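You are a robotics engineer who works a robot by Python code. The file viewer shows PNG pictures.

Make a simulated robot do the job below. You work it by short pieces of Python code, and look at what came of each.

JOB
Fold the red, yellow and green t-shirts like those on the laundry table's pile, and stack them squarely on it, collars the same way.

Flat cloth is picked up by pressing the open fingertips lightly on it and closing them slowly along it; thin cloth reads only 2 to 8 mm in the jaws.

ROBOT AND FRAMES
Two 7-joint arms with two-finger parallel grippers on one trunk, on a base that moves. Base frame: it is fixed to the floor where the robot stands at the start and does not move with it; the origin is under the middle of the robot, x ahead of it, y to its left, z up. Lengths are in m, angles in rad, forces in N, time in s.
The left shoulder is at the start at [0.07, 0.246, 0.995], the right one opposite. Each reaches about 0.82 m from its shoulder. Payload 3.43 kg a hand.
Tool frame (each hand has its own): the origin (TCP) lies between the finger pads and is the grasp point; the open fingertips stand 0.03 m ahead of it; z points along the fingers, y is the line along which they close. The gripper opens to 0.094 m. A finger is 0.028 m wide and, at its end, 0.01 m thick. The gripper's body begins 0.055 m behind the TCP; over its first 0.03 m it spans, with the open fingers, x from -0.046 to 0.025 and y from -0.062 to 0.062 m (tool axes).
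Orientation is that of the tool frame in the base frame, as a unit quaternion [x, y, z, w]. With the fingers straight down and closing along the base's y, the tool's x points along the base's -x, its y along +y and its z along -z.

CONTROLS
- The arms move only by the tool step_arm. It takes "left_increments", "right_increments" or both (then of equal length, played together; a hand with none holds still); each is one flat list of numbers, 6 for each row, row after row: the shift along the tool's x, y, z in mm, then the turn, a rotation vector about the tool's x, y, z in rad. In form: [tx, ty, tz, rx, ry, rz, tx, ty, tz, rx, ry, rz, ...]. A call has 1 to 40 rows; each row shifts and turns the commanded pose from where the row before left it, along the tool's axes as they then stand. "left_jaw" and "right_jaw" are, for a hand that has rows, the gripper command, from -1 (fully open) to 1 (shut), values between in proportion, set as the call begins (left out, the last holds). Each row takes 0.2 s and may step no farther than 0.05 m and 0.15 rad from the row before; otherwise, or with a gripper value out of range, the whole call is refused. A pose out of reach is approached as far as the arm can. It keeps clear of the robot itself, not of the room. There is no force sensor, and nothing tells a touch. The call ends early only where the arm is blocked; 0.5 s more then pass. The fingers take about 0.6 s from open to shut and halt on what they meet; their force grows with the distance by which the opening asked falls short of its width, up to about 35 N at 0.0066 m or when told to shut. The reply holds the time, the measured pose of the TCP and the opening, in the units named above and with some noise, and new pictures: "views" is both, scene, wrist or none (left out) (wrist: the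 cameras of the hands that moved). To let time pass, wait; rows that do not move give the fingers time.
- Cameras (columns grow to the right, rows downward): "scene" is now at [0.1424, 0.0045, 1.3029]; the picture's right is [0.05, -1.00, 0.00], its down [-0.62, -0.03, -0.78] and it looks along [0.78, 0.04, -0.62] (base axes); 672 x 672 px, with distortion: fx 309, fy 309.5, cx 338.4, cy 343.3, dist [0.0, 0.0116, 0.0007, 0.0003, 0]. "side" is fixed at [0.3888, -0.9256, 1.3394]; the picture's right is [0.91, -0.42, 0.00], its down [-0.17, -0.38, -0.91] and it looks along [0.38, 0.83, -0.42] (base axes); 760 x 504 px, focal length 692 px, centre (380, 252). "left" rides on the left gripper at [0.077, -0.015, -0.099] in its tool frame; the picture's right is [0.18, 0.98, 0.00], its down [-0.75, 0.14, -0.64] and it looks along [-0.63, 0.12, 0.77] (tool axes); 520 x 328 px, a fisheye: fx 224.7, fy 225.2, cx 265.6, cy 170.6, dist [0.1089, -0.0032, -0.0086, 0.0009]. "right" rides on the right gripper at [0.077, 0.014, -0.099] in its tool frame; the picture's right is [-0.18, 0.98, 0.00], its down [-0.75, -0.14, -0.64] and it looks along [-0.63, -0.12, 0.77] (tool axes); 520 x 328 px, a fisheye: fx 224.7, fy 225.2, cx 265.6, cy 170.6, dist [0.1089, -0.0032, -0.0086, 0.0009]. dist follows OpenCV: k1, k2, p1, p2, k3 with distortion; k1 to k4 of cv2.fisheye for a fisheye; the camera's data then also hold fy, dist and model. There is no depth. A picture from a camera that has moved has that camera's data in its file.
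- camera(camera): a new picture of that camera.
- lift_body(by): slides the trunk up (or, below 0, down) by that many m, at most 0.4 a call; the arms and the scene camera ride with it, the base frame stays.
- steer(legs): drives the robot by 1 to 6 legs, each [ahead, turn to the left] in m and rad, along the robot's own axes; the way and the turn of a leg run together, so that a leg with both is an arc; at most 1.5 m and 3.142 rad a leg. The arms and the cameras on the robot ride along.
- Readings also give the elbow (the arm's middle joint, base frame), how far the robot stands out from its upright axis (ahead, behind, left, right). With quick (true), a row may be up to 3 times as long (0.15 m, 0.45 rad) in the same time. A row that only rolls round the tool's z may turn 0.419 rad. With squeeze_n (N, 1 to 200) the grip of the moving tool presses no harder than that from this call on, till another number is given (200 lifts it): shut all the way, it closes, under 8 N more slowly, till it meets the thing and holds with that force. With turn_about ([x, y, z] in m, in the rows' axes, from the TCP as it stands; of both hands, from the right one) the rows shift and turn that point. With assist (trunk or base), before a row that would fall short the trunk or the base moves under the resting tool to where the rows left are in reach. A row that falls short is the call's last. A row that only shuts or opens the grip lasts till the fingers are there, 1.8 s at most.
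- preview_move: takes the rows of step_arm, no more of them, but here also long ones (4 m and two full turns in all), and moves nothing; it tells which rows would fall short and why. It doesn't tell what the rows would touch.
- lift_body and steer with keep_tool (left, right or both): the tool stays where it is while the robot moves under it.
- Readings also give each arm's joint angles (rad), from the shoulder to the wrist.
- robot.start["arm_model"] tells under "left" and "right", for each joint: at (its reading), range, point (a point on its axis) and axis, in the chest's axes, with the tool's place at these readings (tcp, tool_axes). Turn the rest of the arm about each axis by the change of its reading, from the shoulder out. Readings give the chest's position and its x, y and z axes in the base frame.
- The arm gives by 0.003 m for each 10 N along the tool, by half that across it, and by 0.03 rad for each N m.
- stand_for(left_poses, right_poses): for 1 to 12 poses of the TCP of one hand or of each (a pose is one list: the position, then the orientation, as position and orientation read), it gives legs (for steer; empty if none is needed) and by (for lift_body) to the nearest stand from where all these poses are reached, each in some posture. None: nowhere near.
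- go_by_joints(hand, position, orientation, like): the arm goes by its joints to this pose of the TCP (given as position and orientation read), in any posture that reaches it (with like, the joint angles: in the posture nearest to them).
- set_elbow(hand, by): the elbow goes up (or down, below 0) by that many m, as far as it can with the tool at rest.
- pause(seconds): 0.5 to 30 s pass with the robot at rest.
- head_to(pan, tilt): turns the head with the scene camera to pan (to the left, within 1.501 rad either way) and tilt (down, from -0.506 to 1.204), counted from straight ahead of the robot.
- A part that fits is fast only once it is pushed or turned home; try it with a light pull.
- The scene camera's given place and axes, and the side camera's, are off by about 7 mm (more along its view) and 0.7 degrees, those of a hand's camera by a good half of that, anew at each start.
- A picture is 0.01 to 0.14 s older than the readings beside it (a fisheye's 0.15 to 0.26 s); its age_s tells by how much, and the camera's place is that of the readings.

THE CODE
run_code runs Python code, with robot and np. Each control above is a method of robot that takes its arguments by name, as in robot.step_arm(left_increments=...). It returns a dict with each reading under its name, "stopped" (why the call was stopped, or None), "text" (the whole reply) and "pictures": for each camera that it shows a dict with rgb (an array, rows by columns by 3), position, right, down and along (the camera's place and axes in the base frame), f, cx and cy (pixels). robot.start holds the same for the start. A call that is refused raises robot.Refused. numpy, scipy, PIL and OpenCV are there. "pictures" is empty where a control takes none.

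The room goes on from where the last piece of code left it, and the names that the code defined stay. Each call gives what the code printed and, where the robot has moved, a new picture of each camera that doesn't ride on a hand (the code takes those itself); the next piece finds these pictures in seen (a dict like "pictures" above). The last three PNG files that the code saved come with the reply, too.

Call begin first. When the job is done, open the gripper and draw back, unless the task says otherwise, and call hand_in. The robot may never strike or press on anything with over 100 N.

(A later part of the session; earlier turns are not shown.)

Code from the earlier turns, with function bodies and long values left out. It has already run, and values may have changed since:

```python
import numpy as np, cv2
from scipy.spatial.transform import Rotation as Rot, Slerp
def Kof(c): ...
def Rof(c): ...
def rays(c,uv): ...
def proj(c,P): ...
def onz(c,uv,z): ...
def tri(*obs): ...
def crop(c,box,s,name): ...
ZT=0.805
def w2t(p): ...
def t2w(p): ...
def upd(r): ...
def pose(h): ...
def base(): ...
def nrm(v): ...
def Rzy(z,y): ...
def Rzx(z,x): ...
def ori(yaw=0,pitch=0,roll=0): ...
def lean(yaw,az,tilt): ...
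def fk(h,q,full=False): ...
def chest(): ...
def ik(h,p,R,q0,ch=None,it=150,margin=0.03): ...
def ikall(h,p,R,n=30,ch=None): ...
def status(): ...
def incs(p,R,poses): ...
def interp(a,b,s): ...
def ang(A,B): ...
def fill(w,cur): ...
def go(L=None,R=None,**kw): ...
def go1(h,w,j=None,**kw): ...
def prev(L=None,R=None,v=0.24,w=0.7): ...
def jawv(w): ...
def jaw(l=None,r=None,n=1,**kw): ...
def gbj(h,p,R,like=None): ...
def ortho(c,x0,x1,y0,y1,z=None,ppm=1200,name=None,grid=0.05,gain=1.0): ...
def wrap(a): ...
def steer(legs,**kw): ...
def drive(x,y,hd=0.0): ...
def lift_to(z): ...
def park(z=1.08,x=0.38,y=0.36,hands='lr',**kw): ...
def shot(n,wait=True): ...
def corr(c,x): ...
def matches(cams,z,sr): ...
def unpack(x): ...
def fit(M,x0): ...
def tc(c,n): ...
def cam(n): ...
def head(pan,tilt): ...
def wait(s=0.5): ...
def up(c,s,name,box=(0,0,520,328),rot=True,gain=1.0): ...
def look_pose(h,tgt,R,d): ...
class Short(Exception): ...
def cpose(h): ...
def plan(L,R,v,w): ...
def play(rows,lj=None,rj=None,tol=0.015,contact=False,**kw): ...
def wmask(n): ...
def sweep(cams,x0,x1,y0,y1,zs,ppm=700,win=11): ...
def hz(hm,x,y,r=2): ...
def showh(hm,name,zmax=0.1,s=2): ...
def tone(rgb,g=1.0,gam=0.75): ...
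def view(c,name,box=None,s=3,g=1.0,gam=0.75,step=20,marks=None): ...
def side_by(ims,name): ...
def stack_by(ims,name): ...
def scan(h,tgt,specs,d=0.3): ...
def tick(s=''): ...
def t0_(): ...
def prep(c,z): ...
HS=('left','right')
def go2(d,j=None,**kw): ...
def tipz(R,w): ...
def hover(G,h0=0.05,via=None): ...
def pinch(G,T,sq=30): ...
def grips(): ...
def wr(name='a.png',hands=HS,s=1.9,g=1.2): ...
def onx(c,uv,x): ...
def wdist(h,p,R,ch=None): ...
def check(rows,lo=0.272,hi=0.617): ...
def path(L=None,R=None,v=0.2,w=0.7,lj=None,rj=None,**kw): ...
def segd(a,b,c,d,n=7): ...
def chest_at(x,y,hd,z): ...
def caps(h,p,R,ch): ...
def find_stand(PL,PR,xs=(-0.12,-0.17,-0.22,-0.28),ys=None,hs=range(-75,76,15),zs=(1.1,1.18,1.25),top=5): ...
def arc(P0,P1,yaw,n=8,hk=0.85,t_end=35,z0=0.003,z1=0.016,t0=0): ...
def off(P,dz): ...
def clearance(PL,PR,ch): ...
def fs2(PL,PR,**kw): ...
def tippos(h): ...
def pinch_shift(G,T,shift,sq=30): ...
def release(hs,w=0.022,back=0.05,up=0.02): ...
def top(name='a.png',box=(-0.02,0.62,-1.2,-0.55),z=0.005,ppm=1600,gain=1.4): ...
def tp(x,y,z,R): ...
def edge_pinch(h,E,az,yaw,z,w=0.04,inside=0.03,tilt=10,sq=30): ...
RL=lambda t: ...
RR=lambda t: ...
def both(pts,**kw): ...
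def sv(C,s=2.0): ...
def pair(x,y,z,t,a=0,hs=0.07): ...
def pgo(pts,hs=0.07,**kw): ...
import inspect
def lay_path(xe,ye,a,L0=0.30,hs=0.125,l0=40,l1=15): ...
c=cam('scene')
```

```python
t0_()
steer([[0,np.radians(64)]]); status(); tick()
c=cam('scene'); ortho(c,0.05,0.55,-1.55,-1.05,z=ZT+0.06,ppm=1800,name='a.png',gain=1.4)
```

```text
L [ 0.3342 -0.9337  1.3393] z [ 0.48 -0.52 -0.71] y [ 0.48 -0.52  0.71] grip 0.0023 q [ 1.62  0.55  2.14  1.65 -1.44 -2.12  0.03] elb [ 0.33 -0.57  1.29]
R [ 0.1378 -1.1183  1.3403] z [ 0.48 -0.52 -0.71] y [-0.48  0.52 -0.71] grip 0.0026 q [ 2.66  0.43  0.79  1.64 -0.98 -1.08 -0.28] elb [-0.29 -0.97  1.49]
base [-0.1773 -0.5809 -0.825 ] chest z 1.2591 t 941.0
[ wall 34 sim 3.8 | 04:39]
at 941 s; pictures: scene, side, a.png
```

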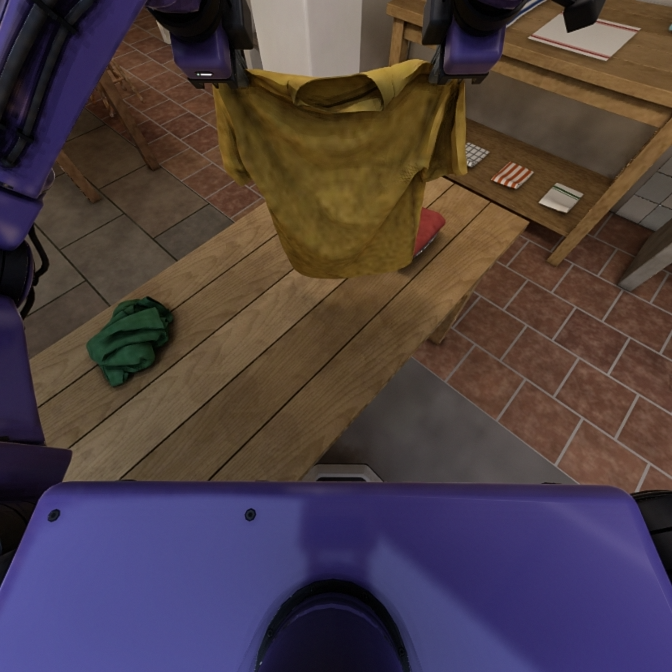

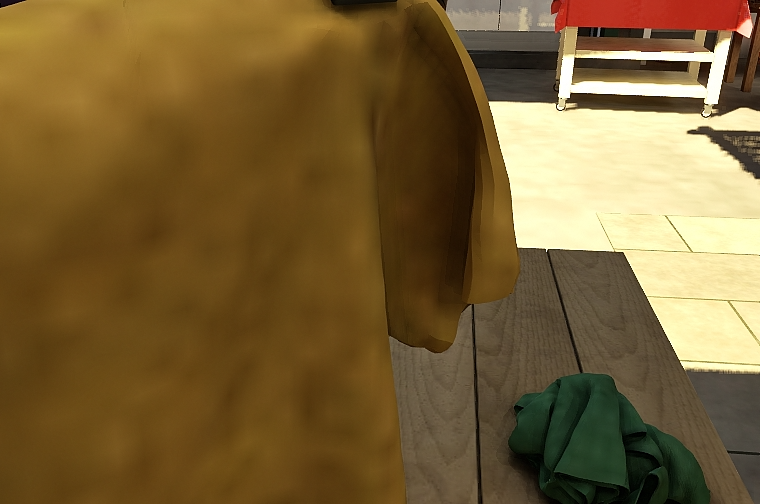

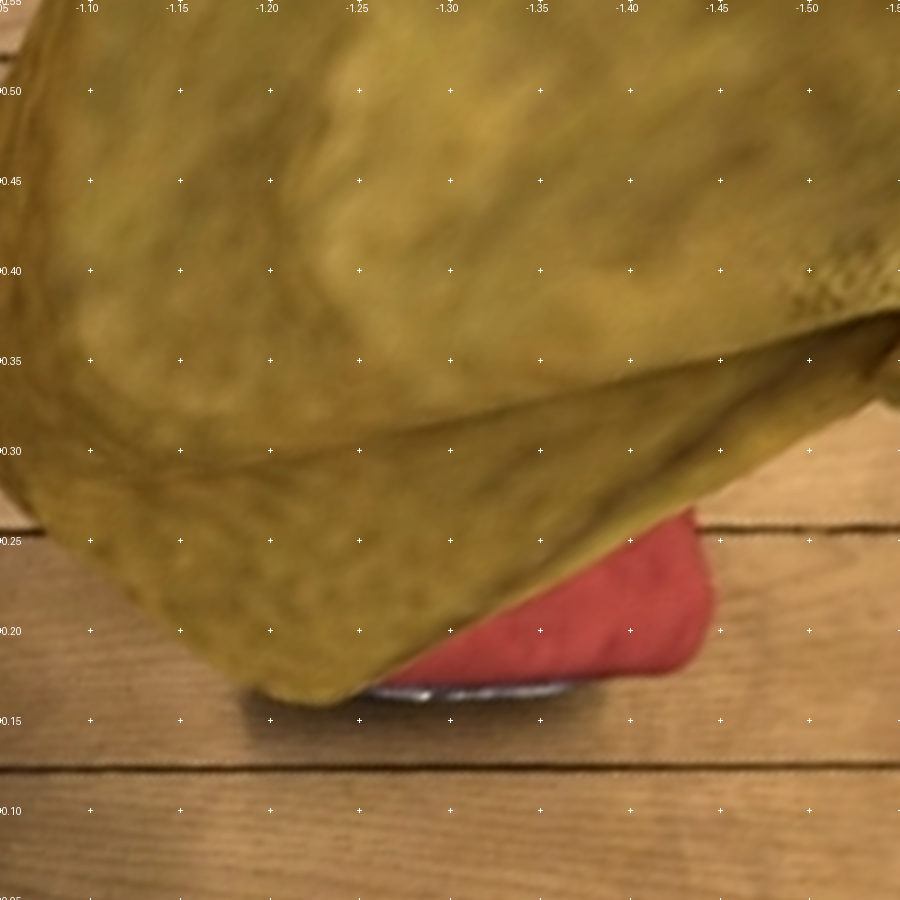

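```python
t0_()
LP=lay_path(0.215,-0.76,-75,L0=0.29)
P=[pair(*p,hs=0.135) for p in LP]
print(clearance([p[0] for p in P],[p[1] for p in P],chest()))
pgo(LP,hs=0.135,v=0.24); grips(); status(); tick()
C=wr('a.png')
```

```text
(np.float64(0.05909301933971523), np.float64(0.04235064383027757))
grip {'left': 0.0023, 'right': 0.0026}
L [ 0.3444 -0.7169  0.8542] z [ 0.06 -0.25 -0.97] y [ 0.25 -0.93  0.26] grip 0.0023 q [ 0.74  1.2   1.86  1.92 -1.8  -1.13 -0.95] elb [ 0.31 -0.36  1.16]
R [ 0.0821 -0.7863  0.8545] z [ 0.07 -0.25 -0.97] y [-0.25  0.93 -0.26] grip 0.0026 q [ 1.7  -0.23  0.84  1.78 -1.46 -1.19  1.33] elb [-0.06 -0.94  1.27]
base [-0.1773 -0.5809 -0.825 ] chest z 1.256 t 946.7
[ wall 57 sim 5.7 | 04:40]
at 947 s; pictures: scene, side, a.png
```

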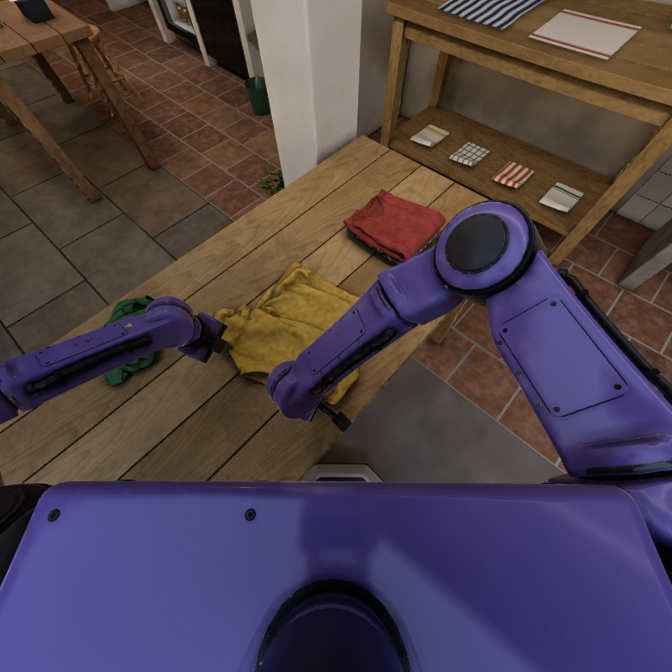

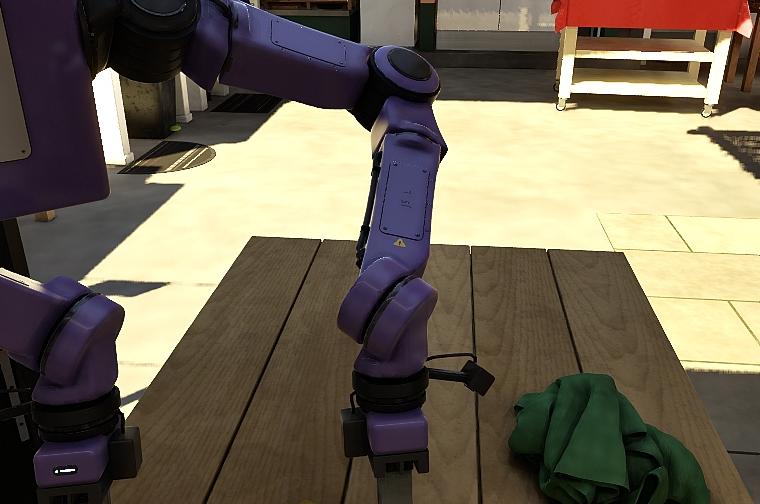

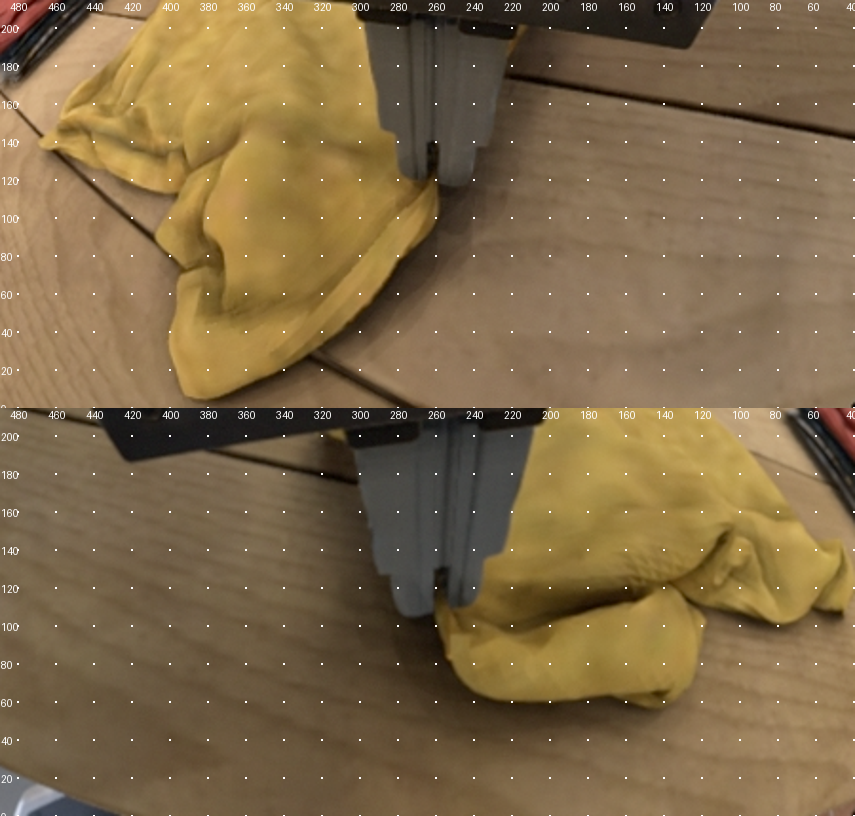

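```python
t0_()
pgo([(0.213,-0.752,0.017,15,-75)],hs=0.137,v=0.1)
jaw(l=jawv(0.025),r=jawv(0.025),n=3)
pgo([(0.208,-0.735,0.07,10,-75)],hs=0.14,v=0.15)
go2({'left':([0.33,-0.55,1.02],lean(-138,0,0)),'right':([-0.03,-0.98,1.02],lean(42,0,0))},v=0.24)
status(); tick()
c=top('a.png',box=(-0.03,0.55,-1.25,-0.6))
```

```text
L [ 0.3284 -0.5508  1.0208] z [ 0. -0. -1.] y [ 0.67 -0.74  0.  ] grip 0.0252 q [ 0.92  1.88  1.99  2.37 -1.14 -1.54 -0.59] elb [ 0.23 -0.24  1.3 ]
R [-0.0305 -0.9812  1.0191] z [ 0.  0. -1.] y [-0.67  0.74 -0.  ] grip 0.0248 q [ 2.05  0.84  0.92  2.21 -1.08 -1.37  0.07] elb [-0.33 -1.08  1.34]
base [-0.1773 -0.5809 -0.825 ] chest z 1.2548 t 951.5
[ wall 28 sim 4.8 | 04:41]
at 952 s; pictures: scene, side, a.png
```

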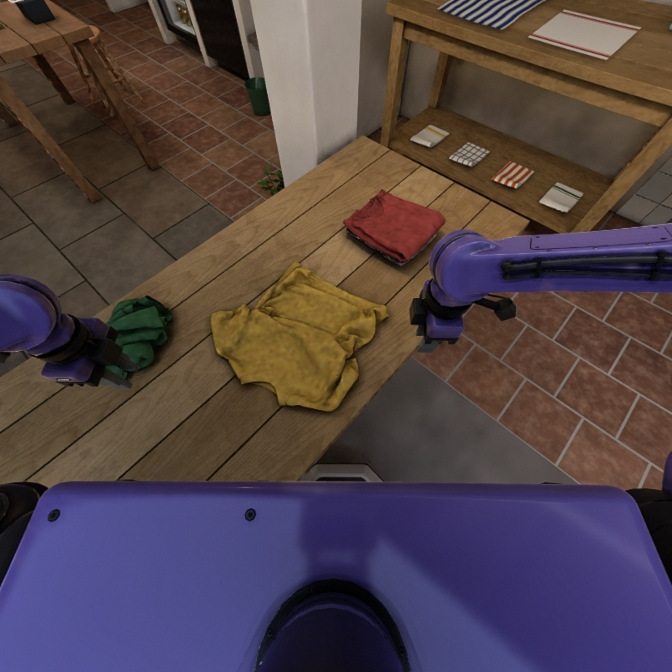

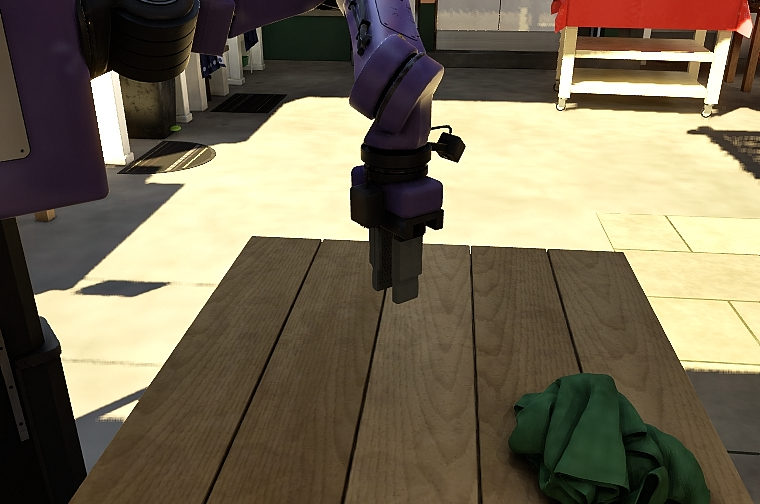

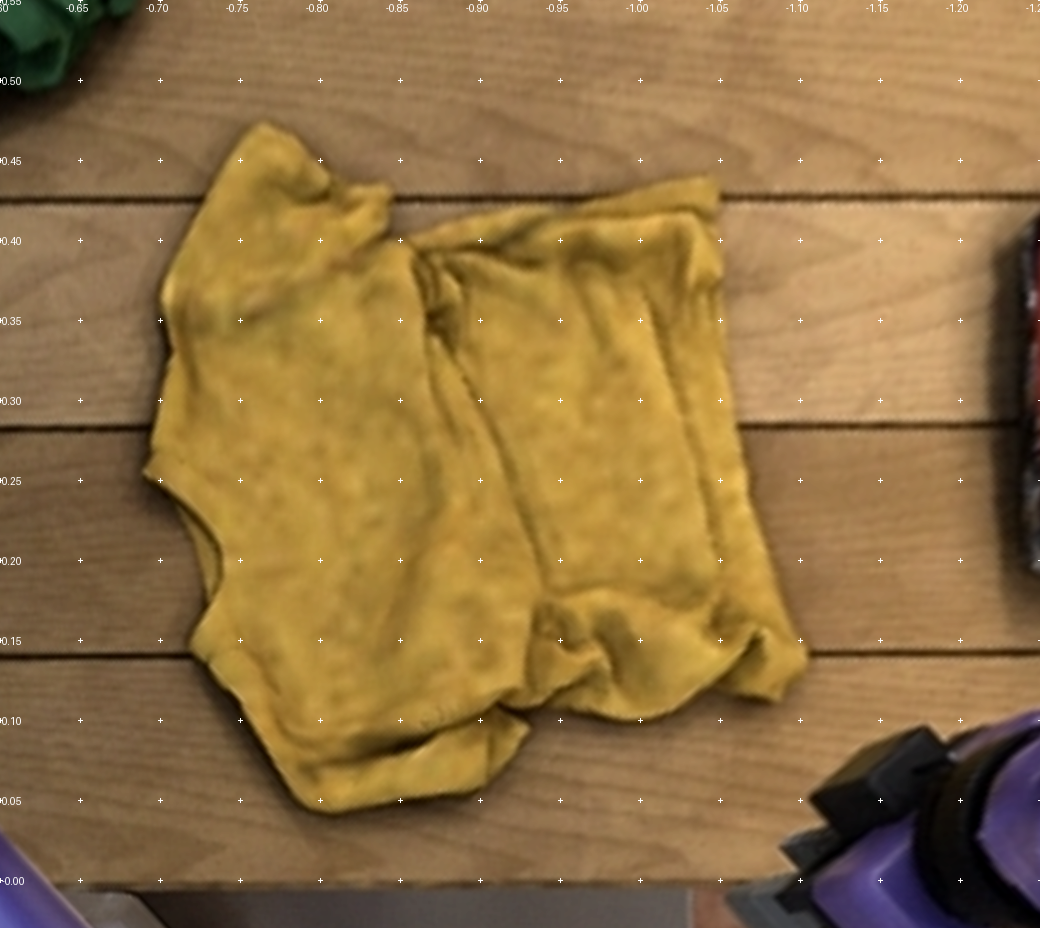

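```python
def wrap(a): return (a+np.pi)%(2*np.pi)-np.pi
def via(pts,hd):
    "forward (or, with a third entry -1, backward) through the points, then turn to hd (deg)"
    x,y,h=base(); legs=[]
    for p in pts:
        s=p[2] if len(p)>2 else 1
        d=np.hypot(p[0]-x,p[1]-y); a=np.arctan2(s*(p[1]-y),s*(p[0]-x)); t=wrap(a-h)
        if abs(t)>0.01: legs.append([0,float(t)])
        legs.append([float(s*d),0]); x,y,h=p[0],p[1],a
    t=wrap(np.radians(hd)-h)
    if abs(t)>0.01: legs.append([0,float(t)])
    print('legs',np.round(legs,3).tolist())
    for i in range(0,len(legs),6): steer(legs[i:i+6])
    print('base',base())
t0_()
steer([[-0.2,0]]); print(base())
via([(-0.25,-1.273)],60)
via([(-0.155,-1.108)],60)
lift_to(1.22); status()
c=top('a.png',box=(-0.03,0.55,-1.25,-0.6)); tick()
```

```text
[-0.3122 -0.4381 -0.824 ]
legs [[0.0, -0.672], [0.837, 0.0], [0.0, 2.544]]
base [-0.2499 -1.2638  1.045 ]
legs [[0.0, -0.021], [0.182, 0.0], [0.0, 0.023]]
base [-0.152  -1.1056  1.046 ]
L [-0.3372 -0.6362  0.9871] z [-0. -0. -1.] y [ 0.51  0.86 -0.  ] grip 0.0252 q [ 0.92  1.88  1.98  2.37 -1.14 -1.54 -0.59] elb [-0.6  -0.82  1.27]
R [ 0.1821 -0.8468  0.9846] z [ 0.  0. -1.] y [-0.51 -0.86 -0.  ] grip 0.0248 q [ 2.05  0.84  0.92  2.2  -1.08 -1.37  0.07] elb [ 0.36 -1.1   1.3 ]
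base [-0.152  -1.1056  1.046 ] chest z 1.2225 t 969.6
[ wall 30 sim 18.1 | 04:42]
at 970 s; pictures: scene, side, a.png
```

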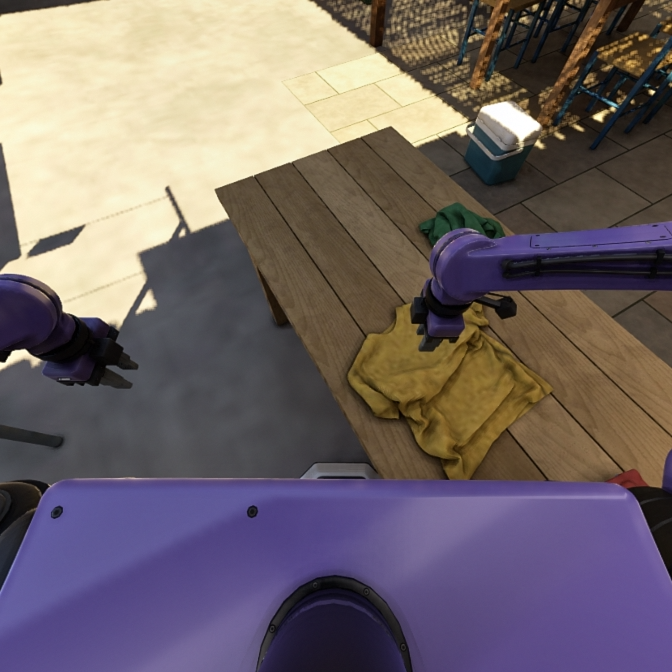

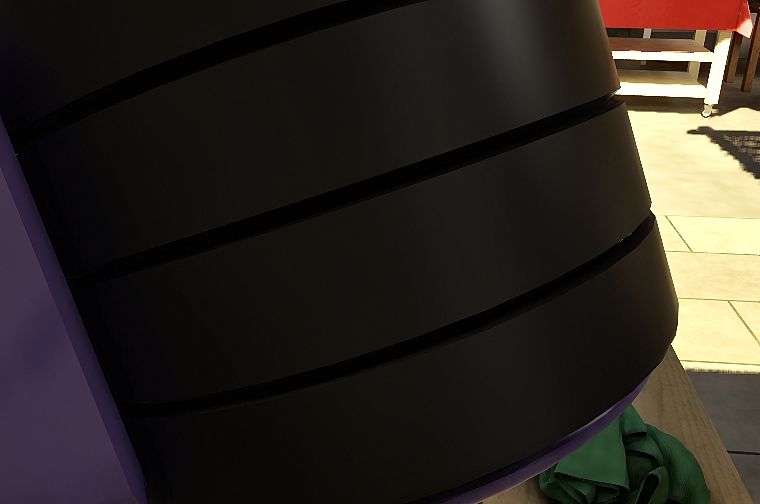

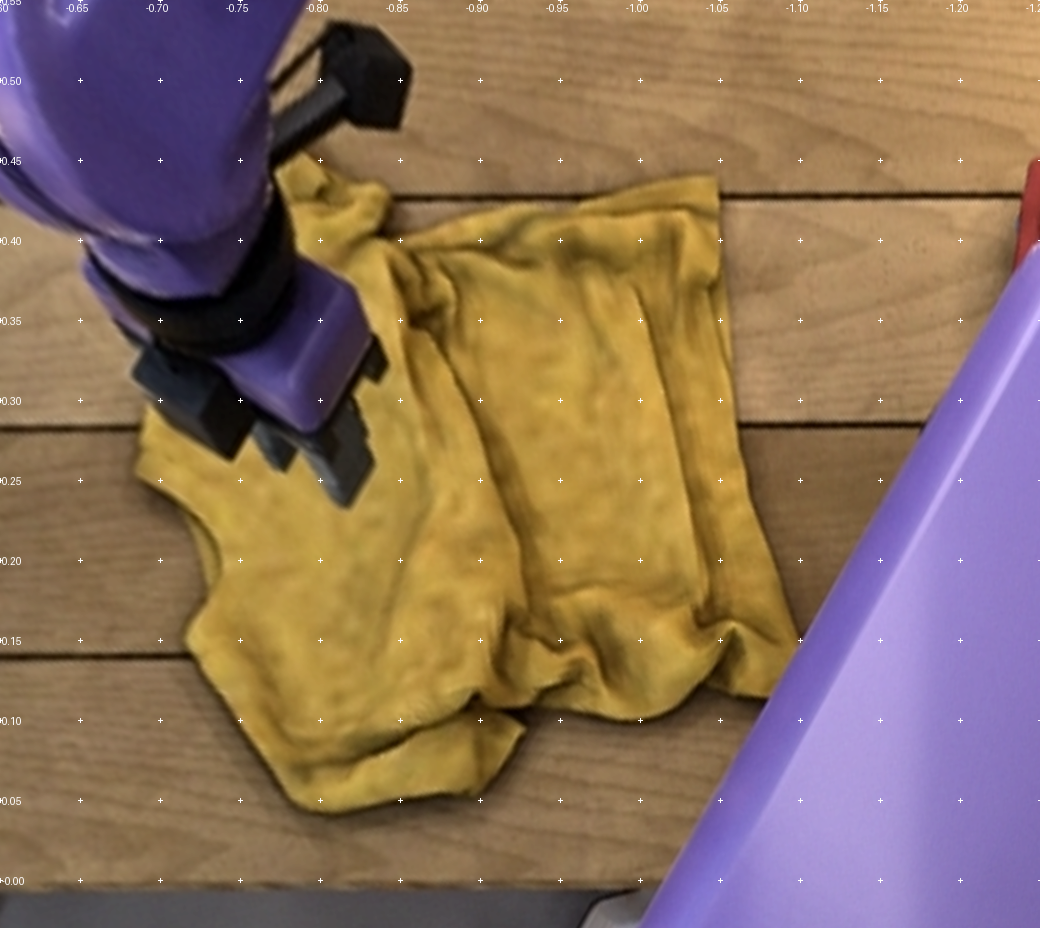

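```python
t0_()
def shoulder_G(EL,azL,ER,azR,w=0.04,inside=0.026,z=0.001):
    "E: edge points; az: direction into the cloth (deg), here towards the robot"
    G={}; S={}
    for h,E,az,sg in (('left',EL,azL,-1),('right',ER,azR,1)):
        n=np.array([np.cos(np.radians(az)),np.sin(np.radians(az))]); c=np.array(E)+n*(inside-w/2)
        hd=base()[2]; a=az if np.cos(np.radians(az)-hd)>0 else az+180
        G[h]=(c[0],c[1],lean(a+90*sg,0,0),w,z); S[h]=-n*0.006
    return G,S
G,S=shoulder_G((0.066,-0.773),-56,(0.352,-0.702),-98)
go1('right',([0.33,-0.74,0.97],G['right'][2]),v=0.24)
T=hover(G,0.06,via=0.96); wait()
C={h:cam(h) for h in HS}
stack_by([view(C[h],None,s=2.2,marks=[np.r_[T[h][:2],ZT+0.004]]) for h in HS],'a.png')
status(); tick()
```

```text
L [ 0.07   -0.7789  0.8814] z [-0.  0. -1.] y [-0.56  0.83  0.  ] grip 0.0406 q [ 1.03  0.27  1.68  1.72 -1.45 -1.96  1.6 ] elb [-0.25 -0.68  1.08]
R [ 0.3514 -0.7089  0.8802] z [-0. -0. -1.] y [-0.14 -0.99  0.  ] grip 0.0397 q [ 1.6   0.57  1.04  1.2  -0.98 -1.31 -1.02] elb [ 0.34 -1.01  1.22]
base [-0.152  -1.1056  1.046 ] chest z 1.2193 t 975.7
[ wall 12 sim 6.1 | 04:42]
at 976 s; pictures: scene, side, a.png
```

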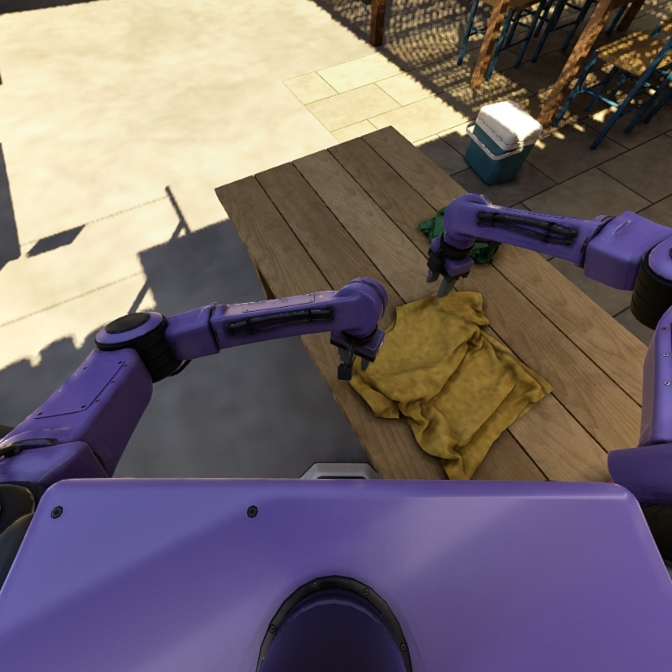

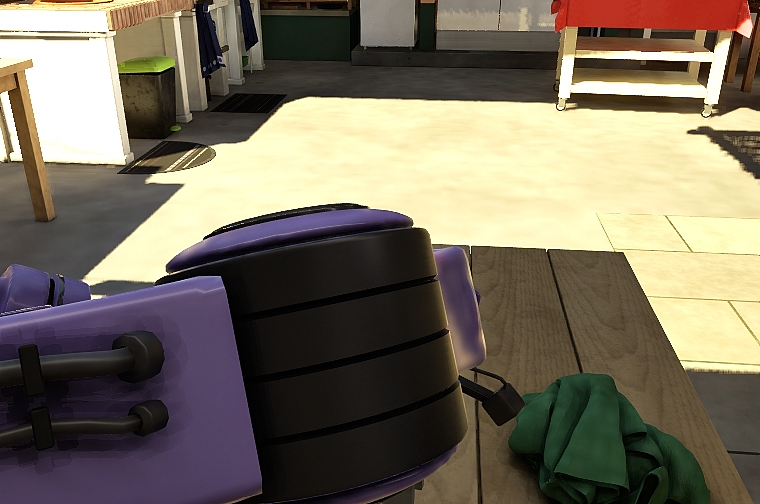

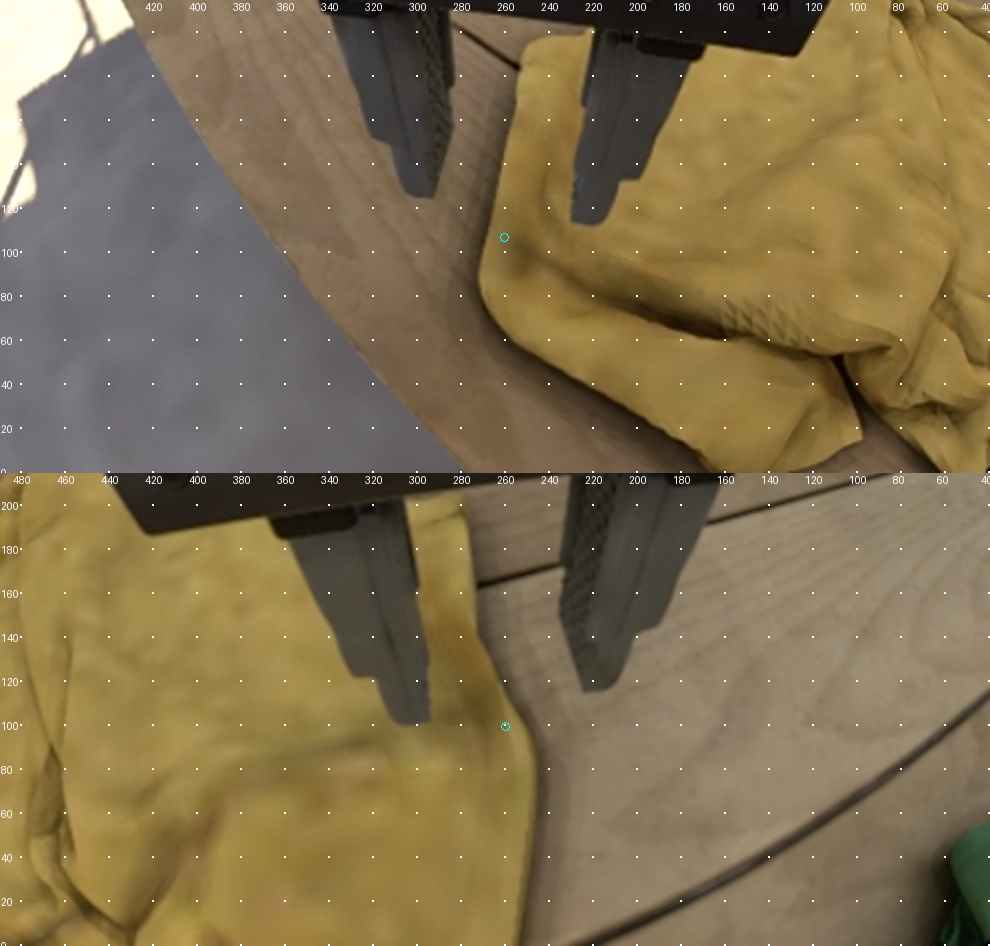

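```python
t0_()
pinch_shift(G,T,S)
pl,pr=tippos('left'),tippos('right'); m=(pl+pr)/2; d=pl-pr; print(m,np.linalg.norm(d)/2,np.degrees(np.arctan2(-d[0],d[1])))
LP=[(m[0],m[1]-0.01,0.06,0,103),(0.22,-0.76,0.20,12,95),(0.22,-0.70,0.40,30,75),(0.18,-0.56,0.52,48,60)]
P=[pair(*p,hs=0.146) for p in LP]
print(clearance([p[0] for p in P],[p[1] for p in P],chest()))
tick()
```

```text
down {'left': array([-0.0014, -0.0005,  0.002 ]), 'right': array([0.0001, 0.0011, 0.003 ])}
grip {'left': 0.0027, 'right': 0.0024}
[ 0.2078 -0.7381  0.8036] 0.14746548201696297 104.20638245609723
(np.float64(0.12241645879251331), np.float64(0.06520914966738578))
[ wall 22 sim 2.4 | 04:43]
at 978 s; pictures: scene, side
```

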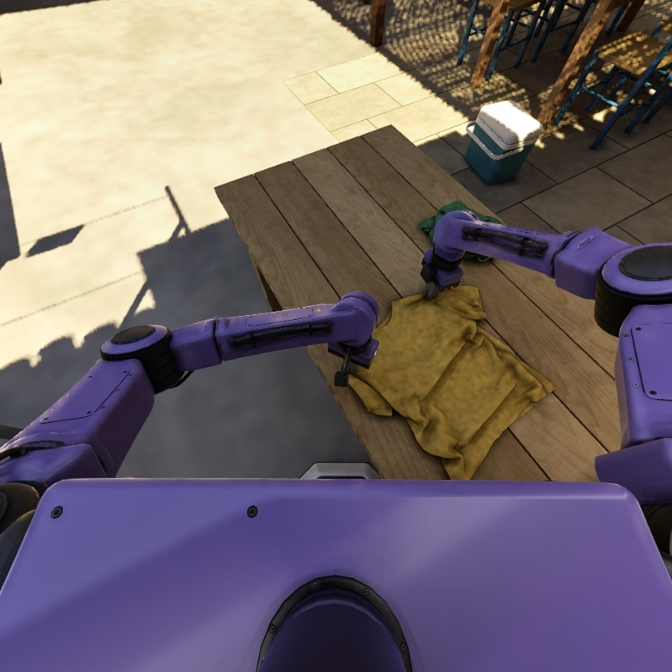

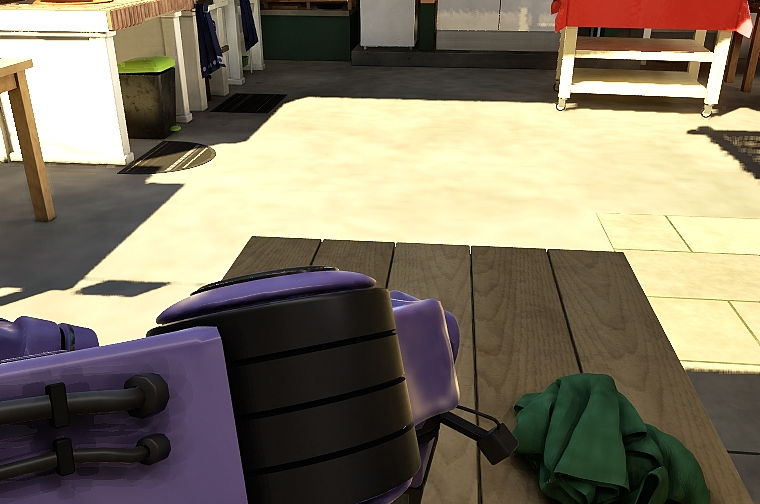

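```python
t0_()
pgo(LP,hs=0.146,v=0.24); grips()
lift_to(1.26); status(); tick()
c=cam('scene'); view(c,'a.png',box=(180,0,500,320),s=3)
```

```text
grip {'left': 0.0026, 'right': 0.0024}
L [ 0.0413 -0.5051  1.3837] z [ 0.37  0.64 -0.67] y [0.33 0.58 0.74] grip 0.0026 q [ 1.7   0.47  2.16  1.52 -1.48 -2.13 -0.03] elb [-0.3  -0.64  1.31]
R [ 0.2971 -0.6534  1.3833] z [ 0.37  0.65 -0.67] y [-0.33 -0.58 -0.74] grip 0.0024 q [ 2.38  0.65  1.24  1.57 -1.18 -1.44 -0.23] elb [ 0.31 -1.09  1.43]
base [-0.152  -1.1056  1.046 ] chest z 1.2574 t 984.0
[ wall 63 sim 5.9 | 04:45]
at 984 s; pictures: scene, side, a.png
```

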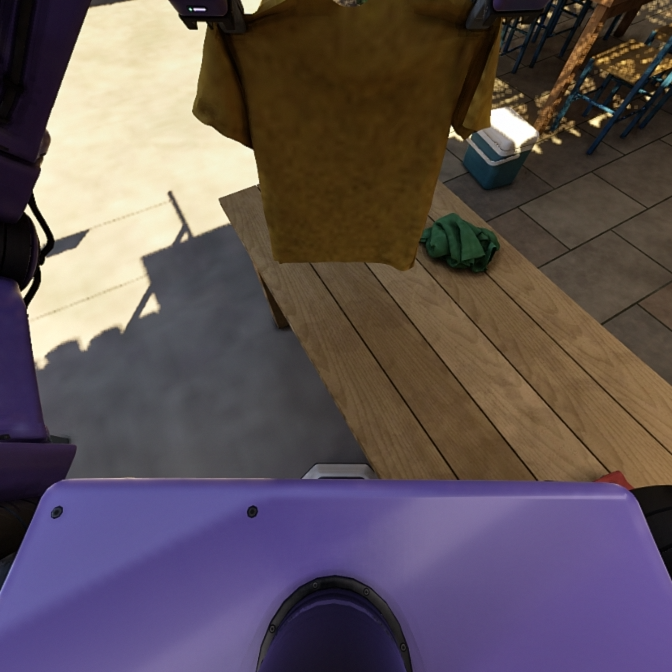

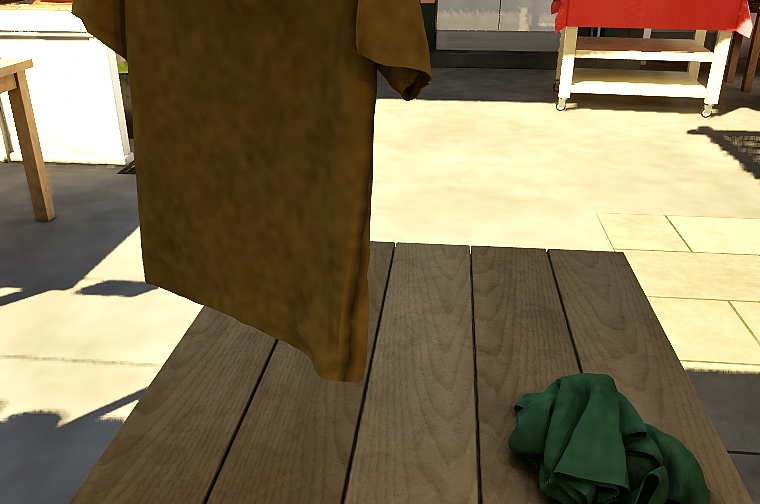

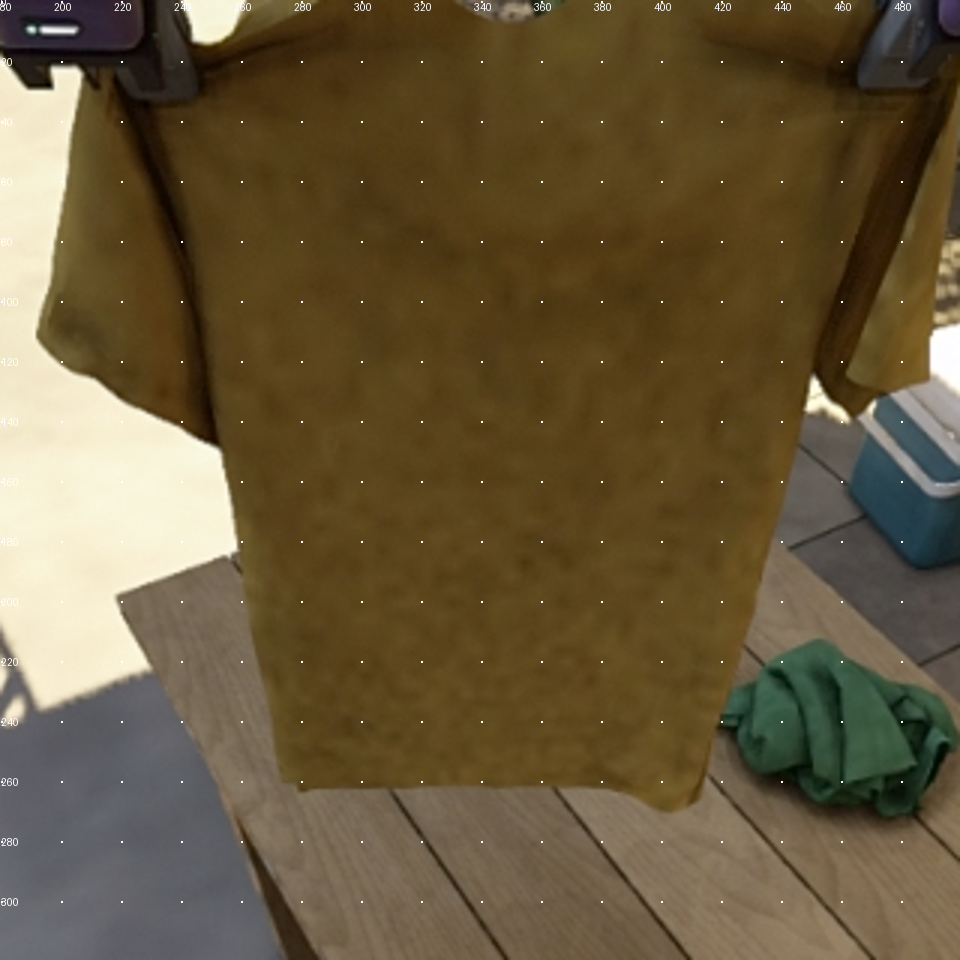

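```python
t0_()
steer([[-0.24,0]]); print(base())
via([(-0.272,-0.90)],0)
grips(); print(tippos('left'),tippos('right')); tick()
c=head(0,0.8); view(c,'a.png',box=(170,40,510,380),s=3)
```

```text
[-0.2759 -1.3132  1.046 ]
legs [[0.0, 0.515], [0.413, 0.0], [0.0, -1.561]]
base [-0.2684 -0.9017 -0.016 ]
grip {'left': 0.0026, 'right': 0.0024}
[ 0.3716 -0.7786  1.3643] [ 0.3679 -1.075   1.3651]
[ wall 114 sim 13.4 | 04:47]
at 999 s; pictures: scene, side, a.png
```

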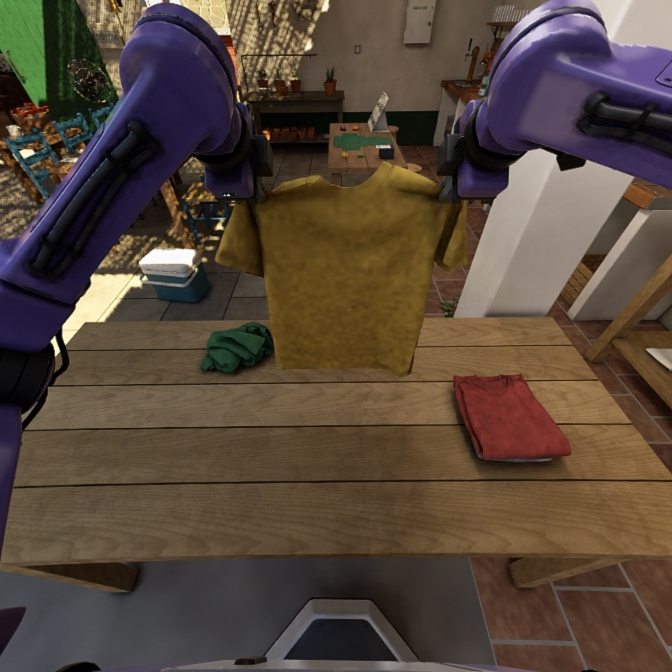

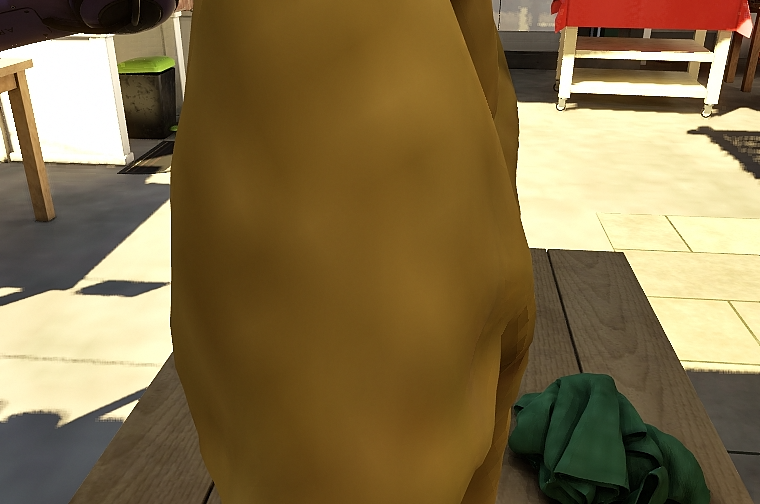

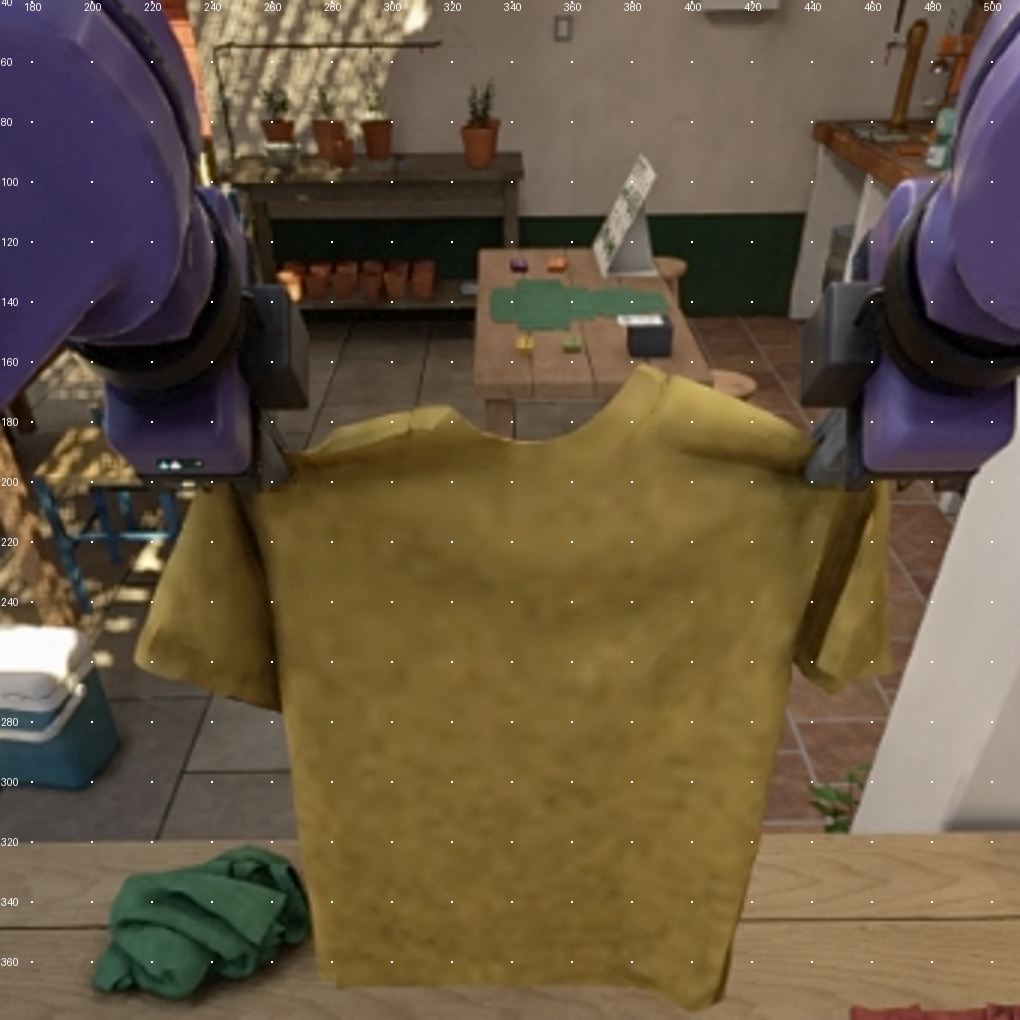

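```python
t0_()
YC=-0.90
pgo([(0.50,YC,0.52,55,0)],hs=0.147,v=0.2)
C0=wr('b.png')
p=tippos('right'); R=Rot.from_euler('z',28,degrees=True).as_matrix()@pose('right')[1]
go1('right',(p-0.03*R[:,2],R)); wait()
c=cam('scene'); view(c,'a.png',box=(200,100,480,360),s=3.5)
status(); tick()
```

```text
L [ 0.4772 -0.7544  1.3375] z [ 0.82 -0.   -0.57] y [0.57 0.   0.82] grip 0.0026 q [ 1.62  0.36  2.11  1.12 -1.92 -1.57 -0.47] elb [ 0.08 -0.58  1.29]
R [ 0.4782 -1.059   1.3374] z [ 0.72  0.39 -0.57] y [-0.5  -0.26 -0.82] grip 0.0024 q [ 1.94  0.51  1.5   1.02 -1.11 -1.01 -1.27] elb [ 0.05 -1.27  1.35]
base [-0.2684 -0.9017 -0.016 ] chest z 1.259 t 1003.9
[ wall 60 sim 5.1 | 04:49]
at 1004 s; pictures: scene, side, b.png, a.png
```

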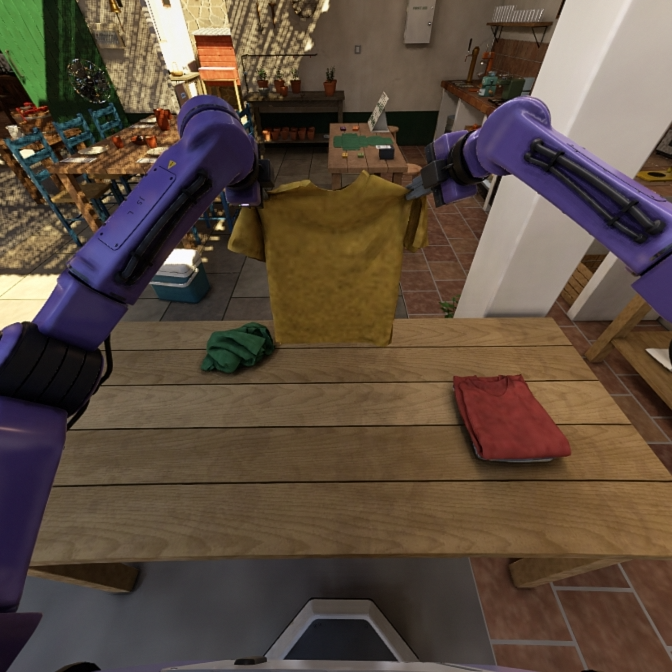

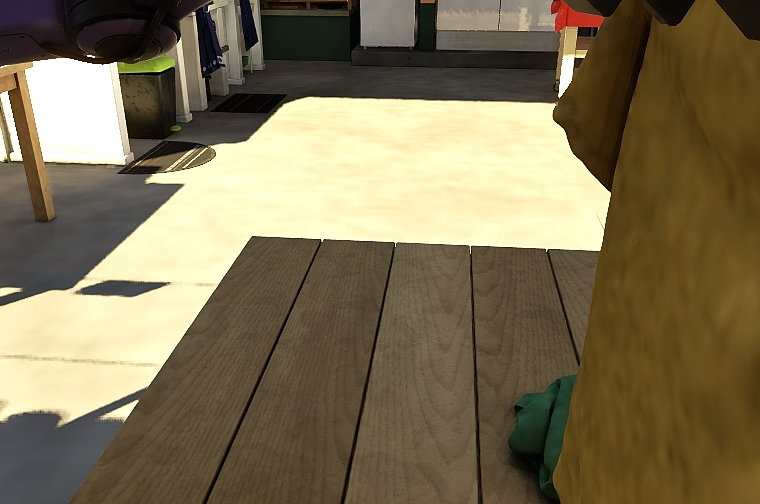

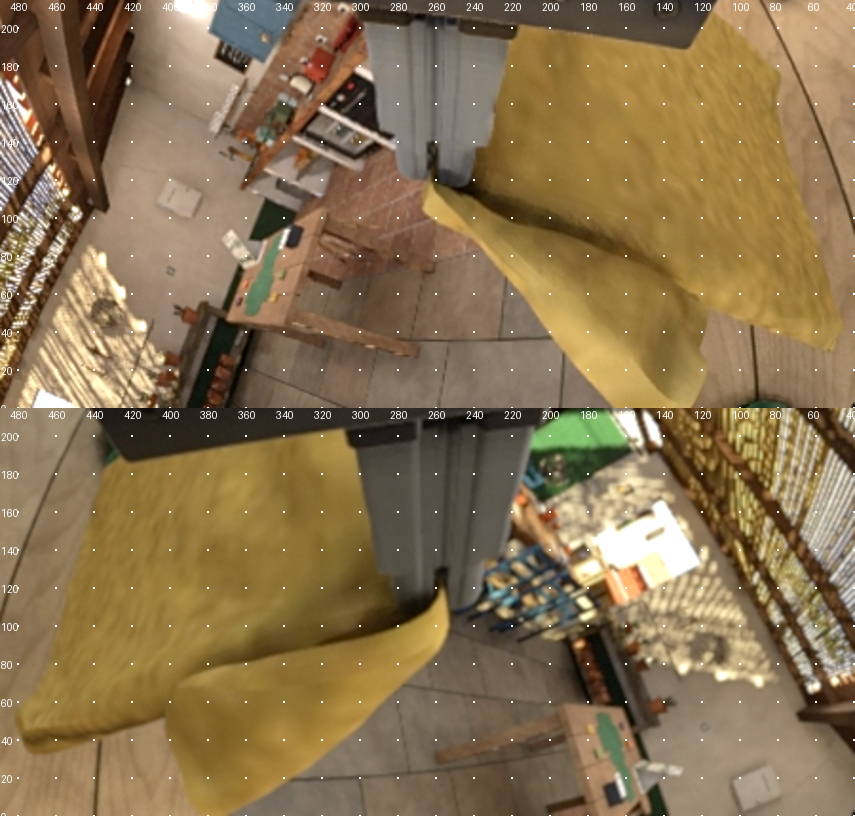

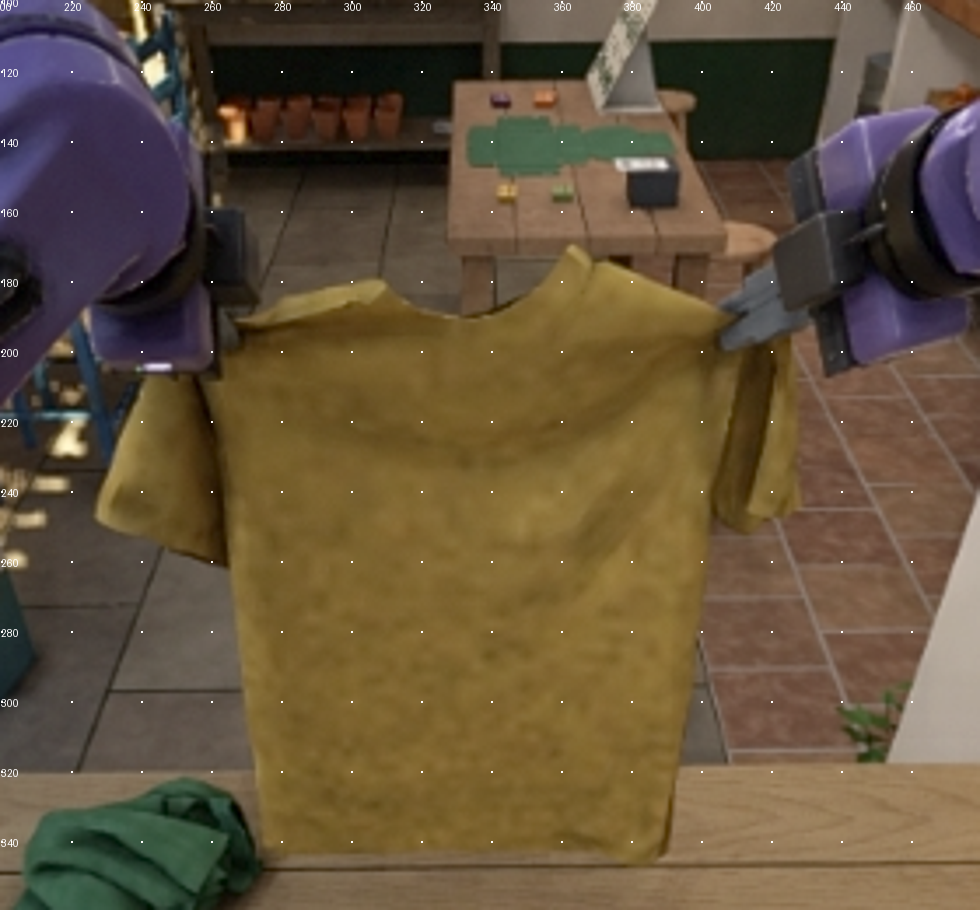

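```python
t0_()
head(0,1.1)
pgo([(0.56,YC,0.50,60,0),(0.535,YC,0.435,58,0),(0.27,YC,0.15,42,0),(0.17,YC,0.085,38,0),(0.085,YC,0.03,35,0)],hs=0.147,v=0.22)
grips(); tick()
c1=cam('scene'); view(c1,'a.png',box=(150,190,530,480),s=2.6)
C=wr('b.png')
```

```text
grip {'left': 0.0026, 'right': 0.0024}
[ wall 102 sim 7.7 | 04:51]
at 1012 s; pictures: scene, side, a.png, b.png
```

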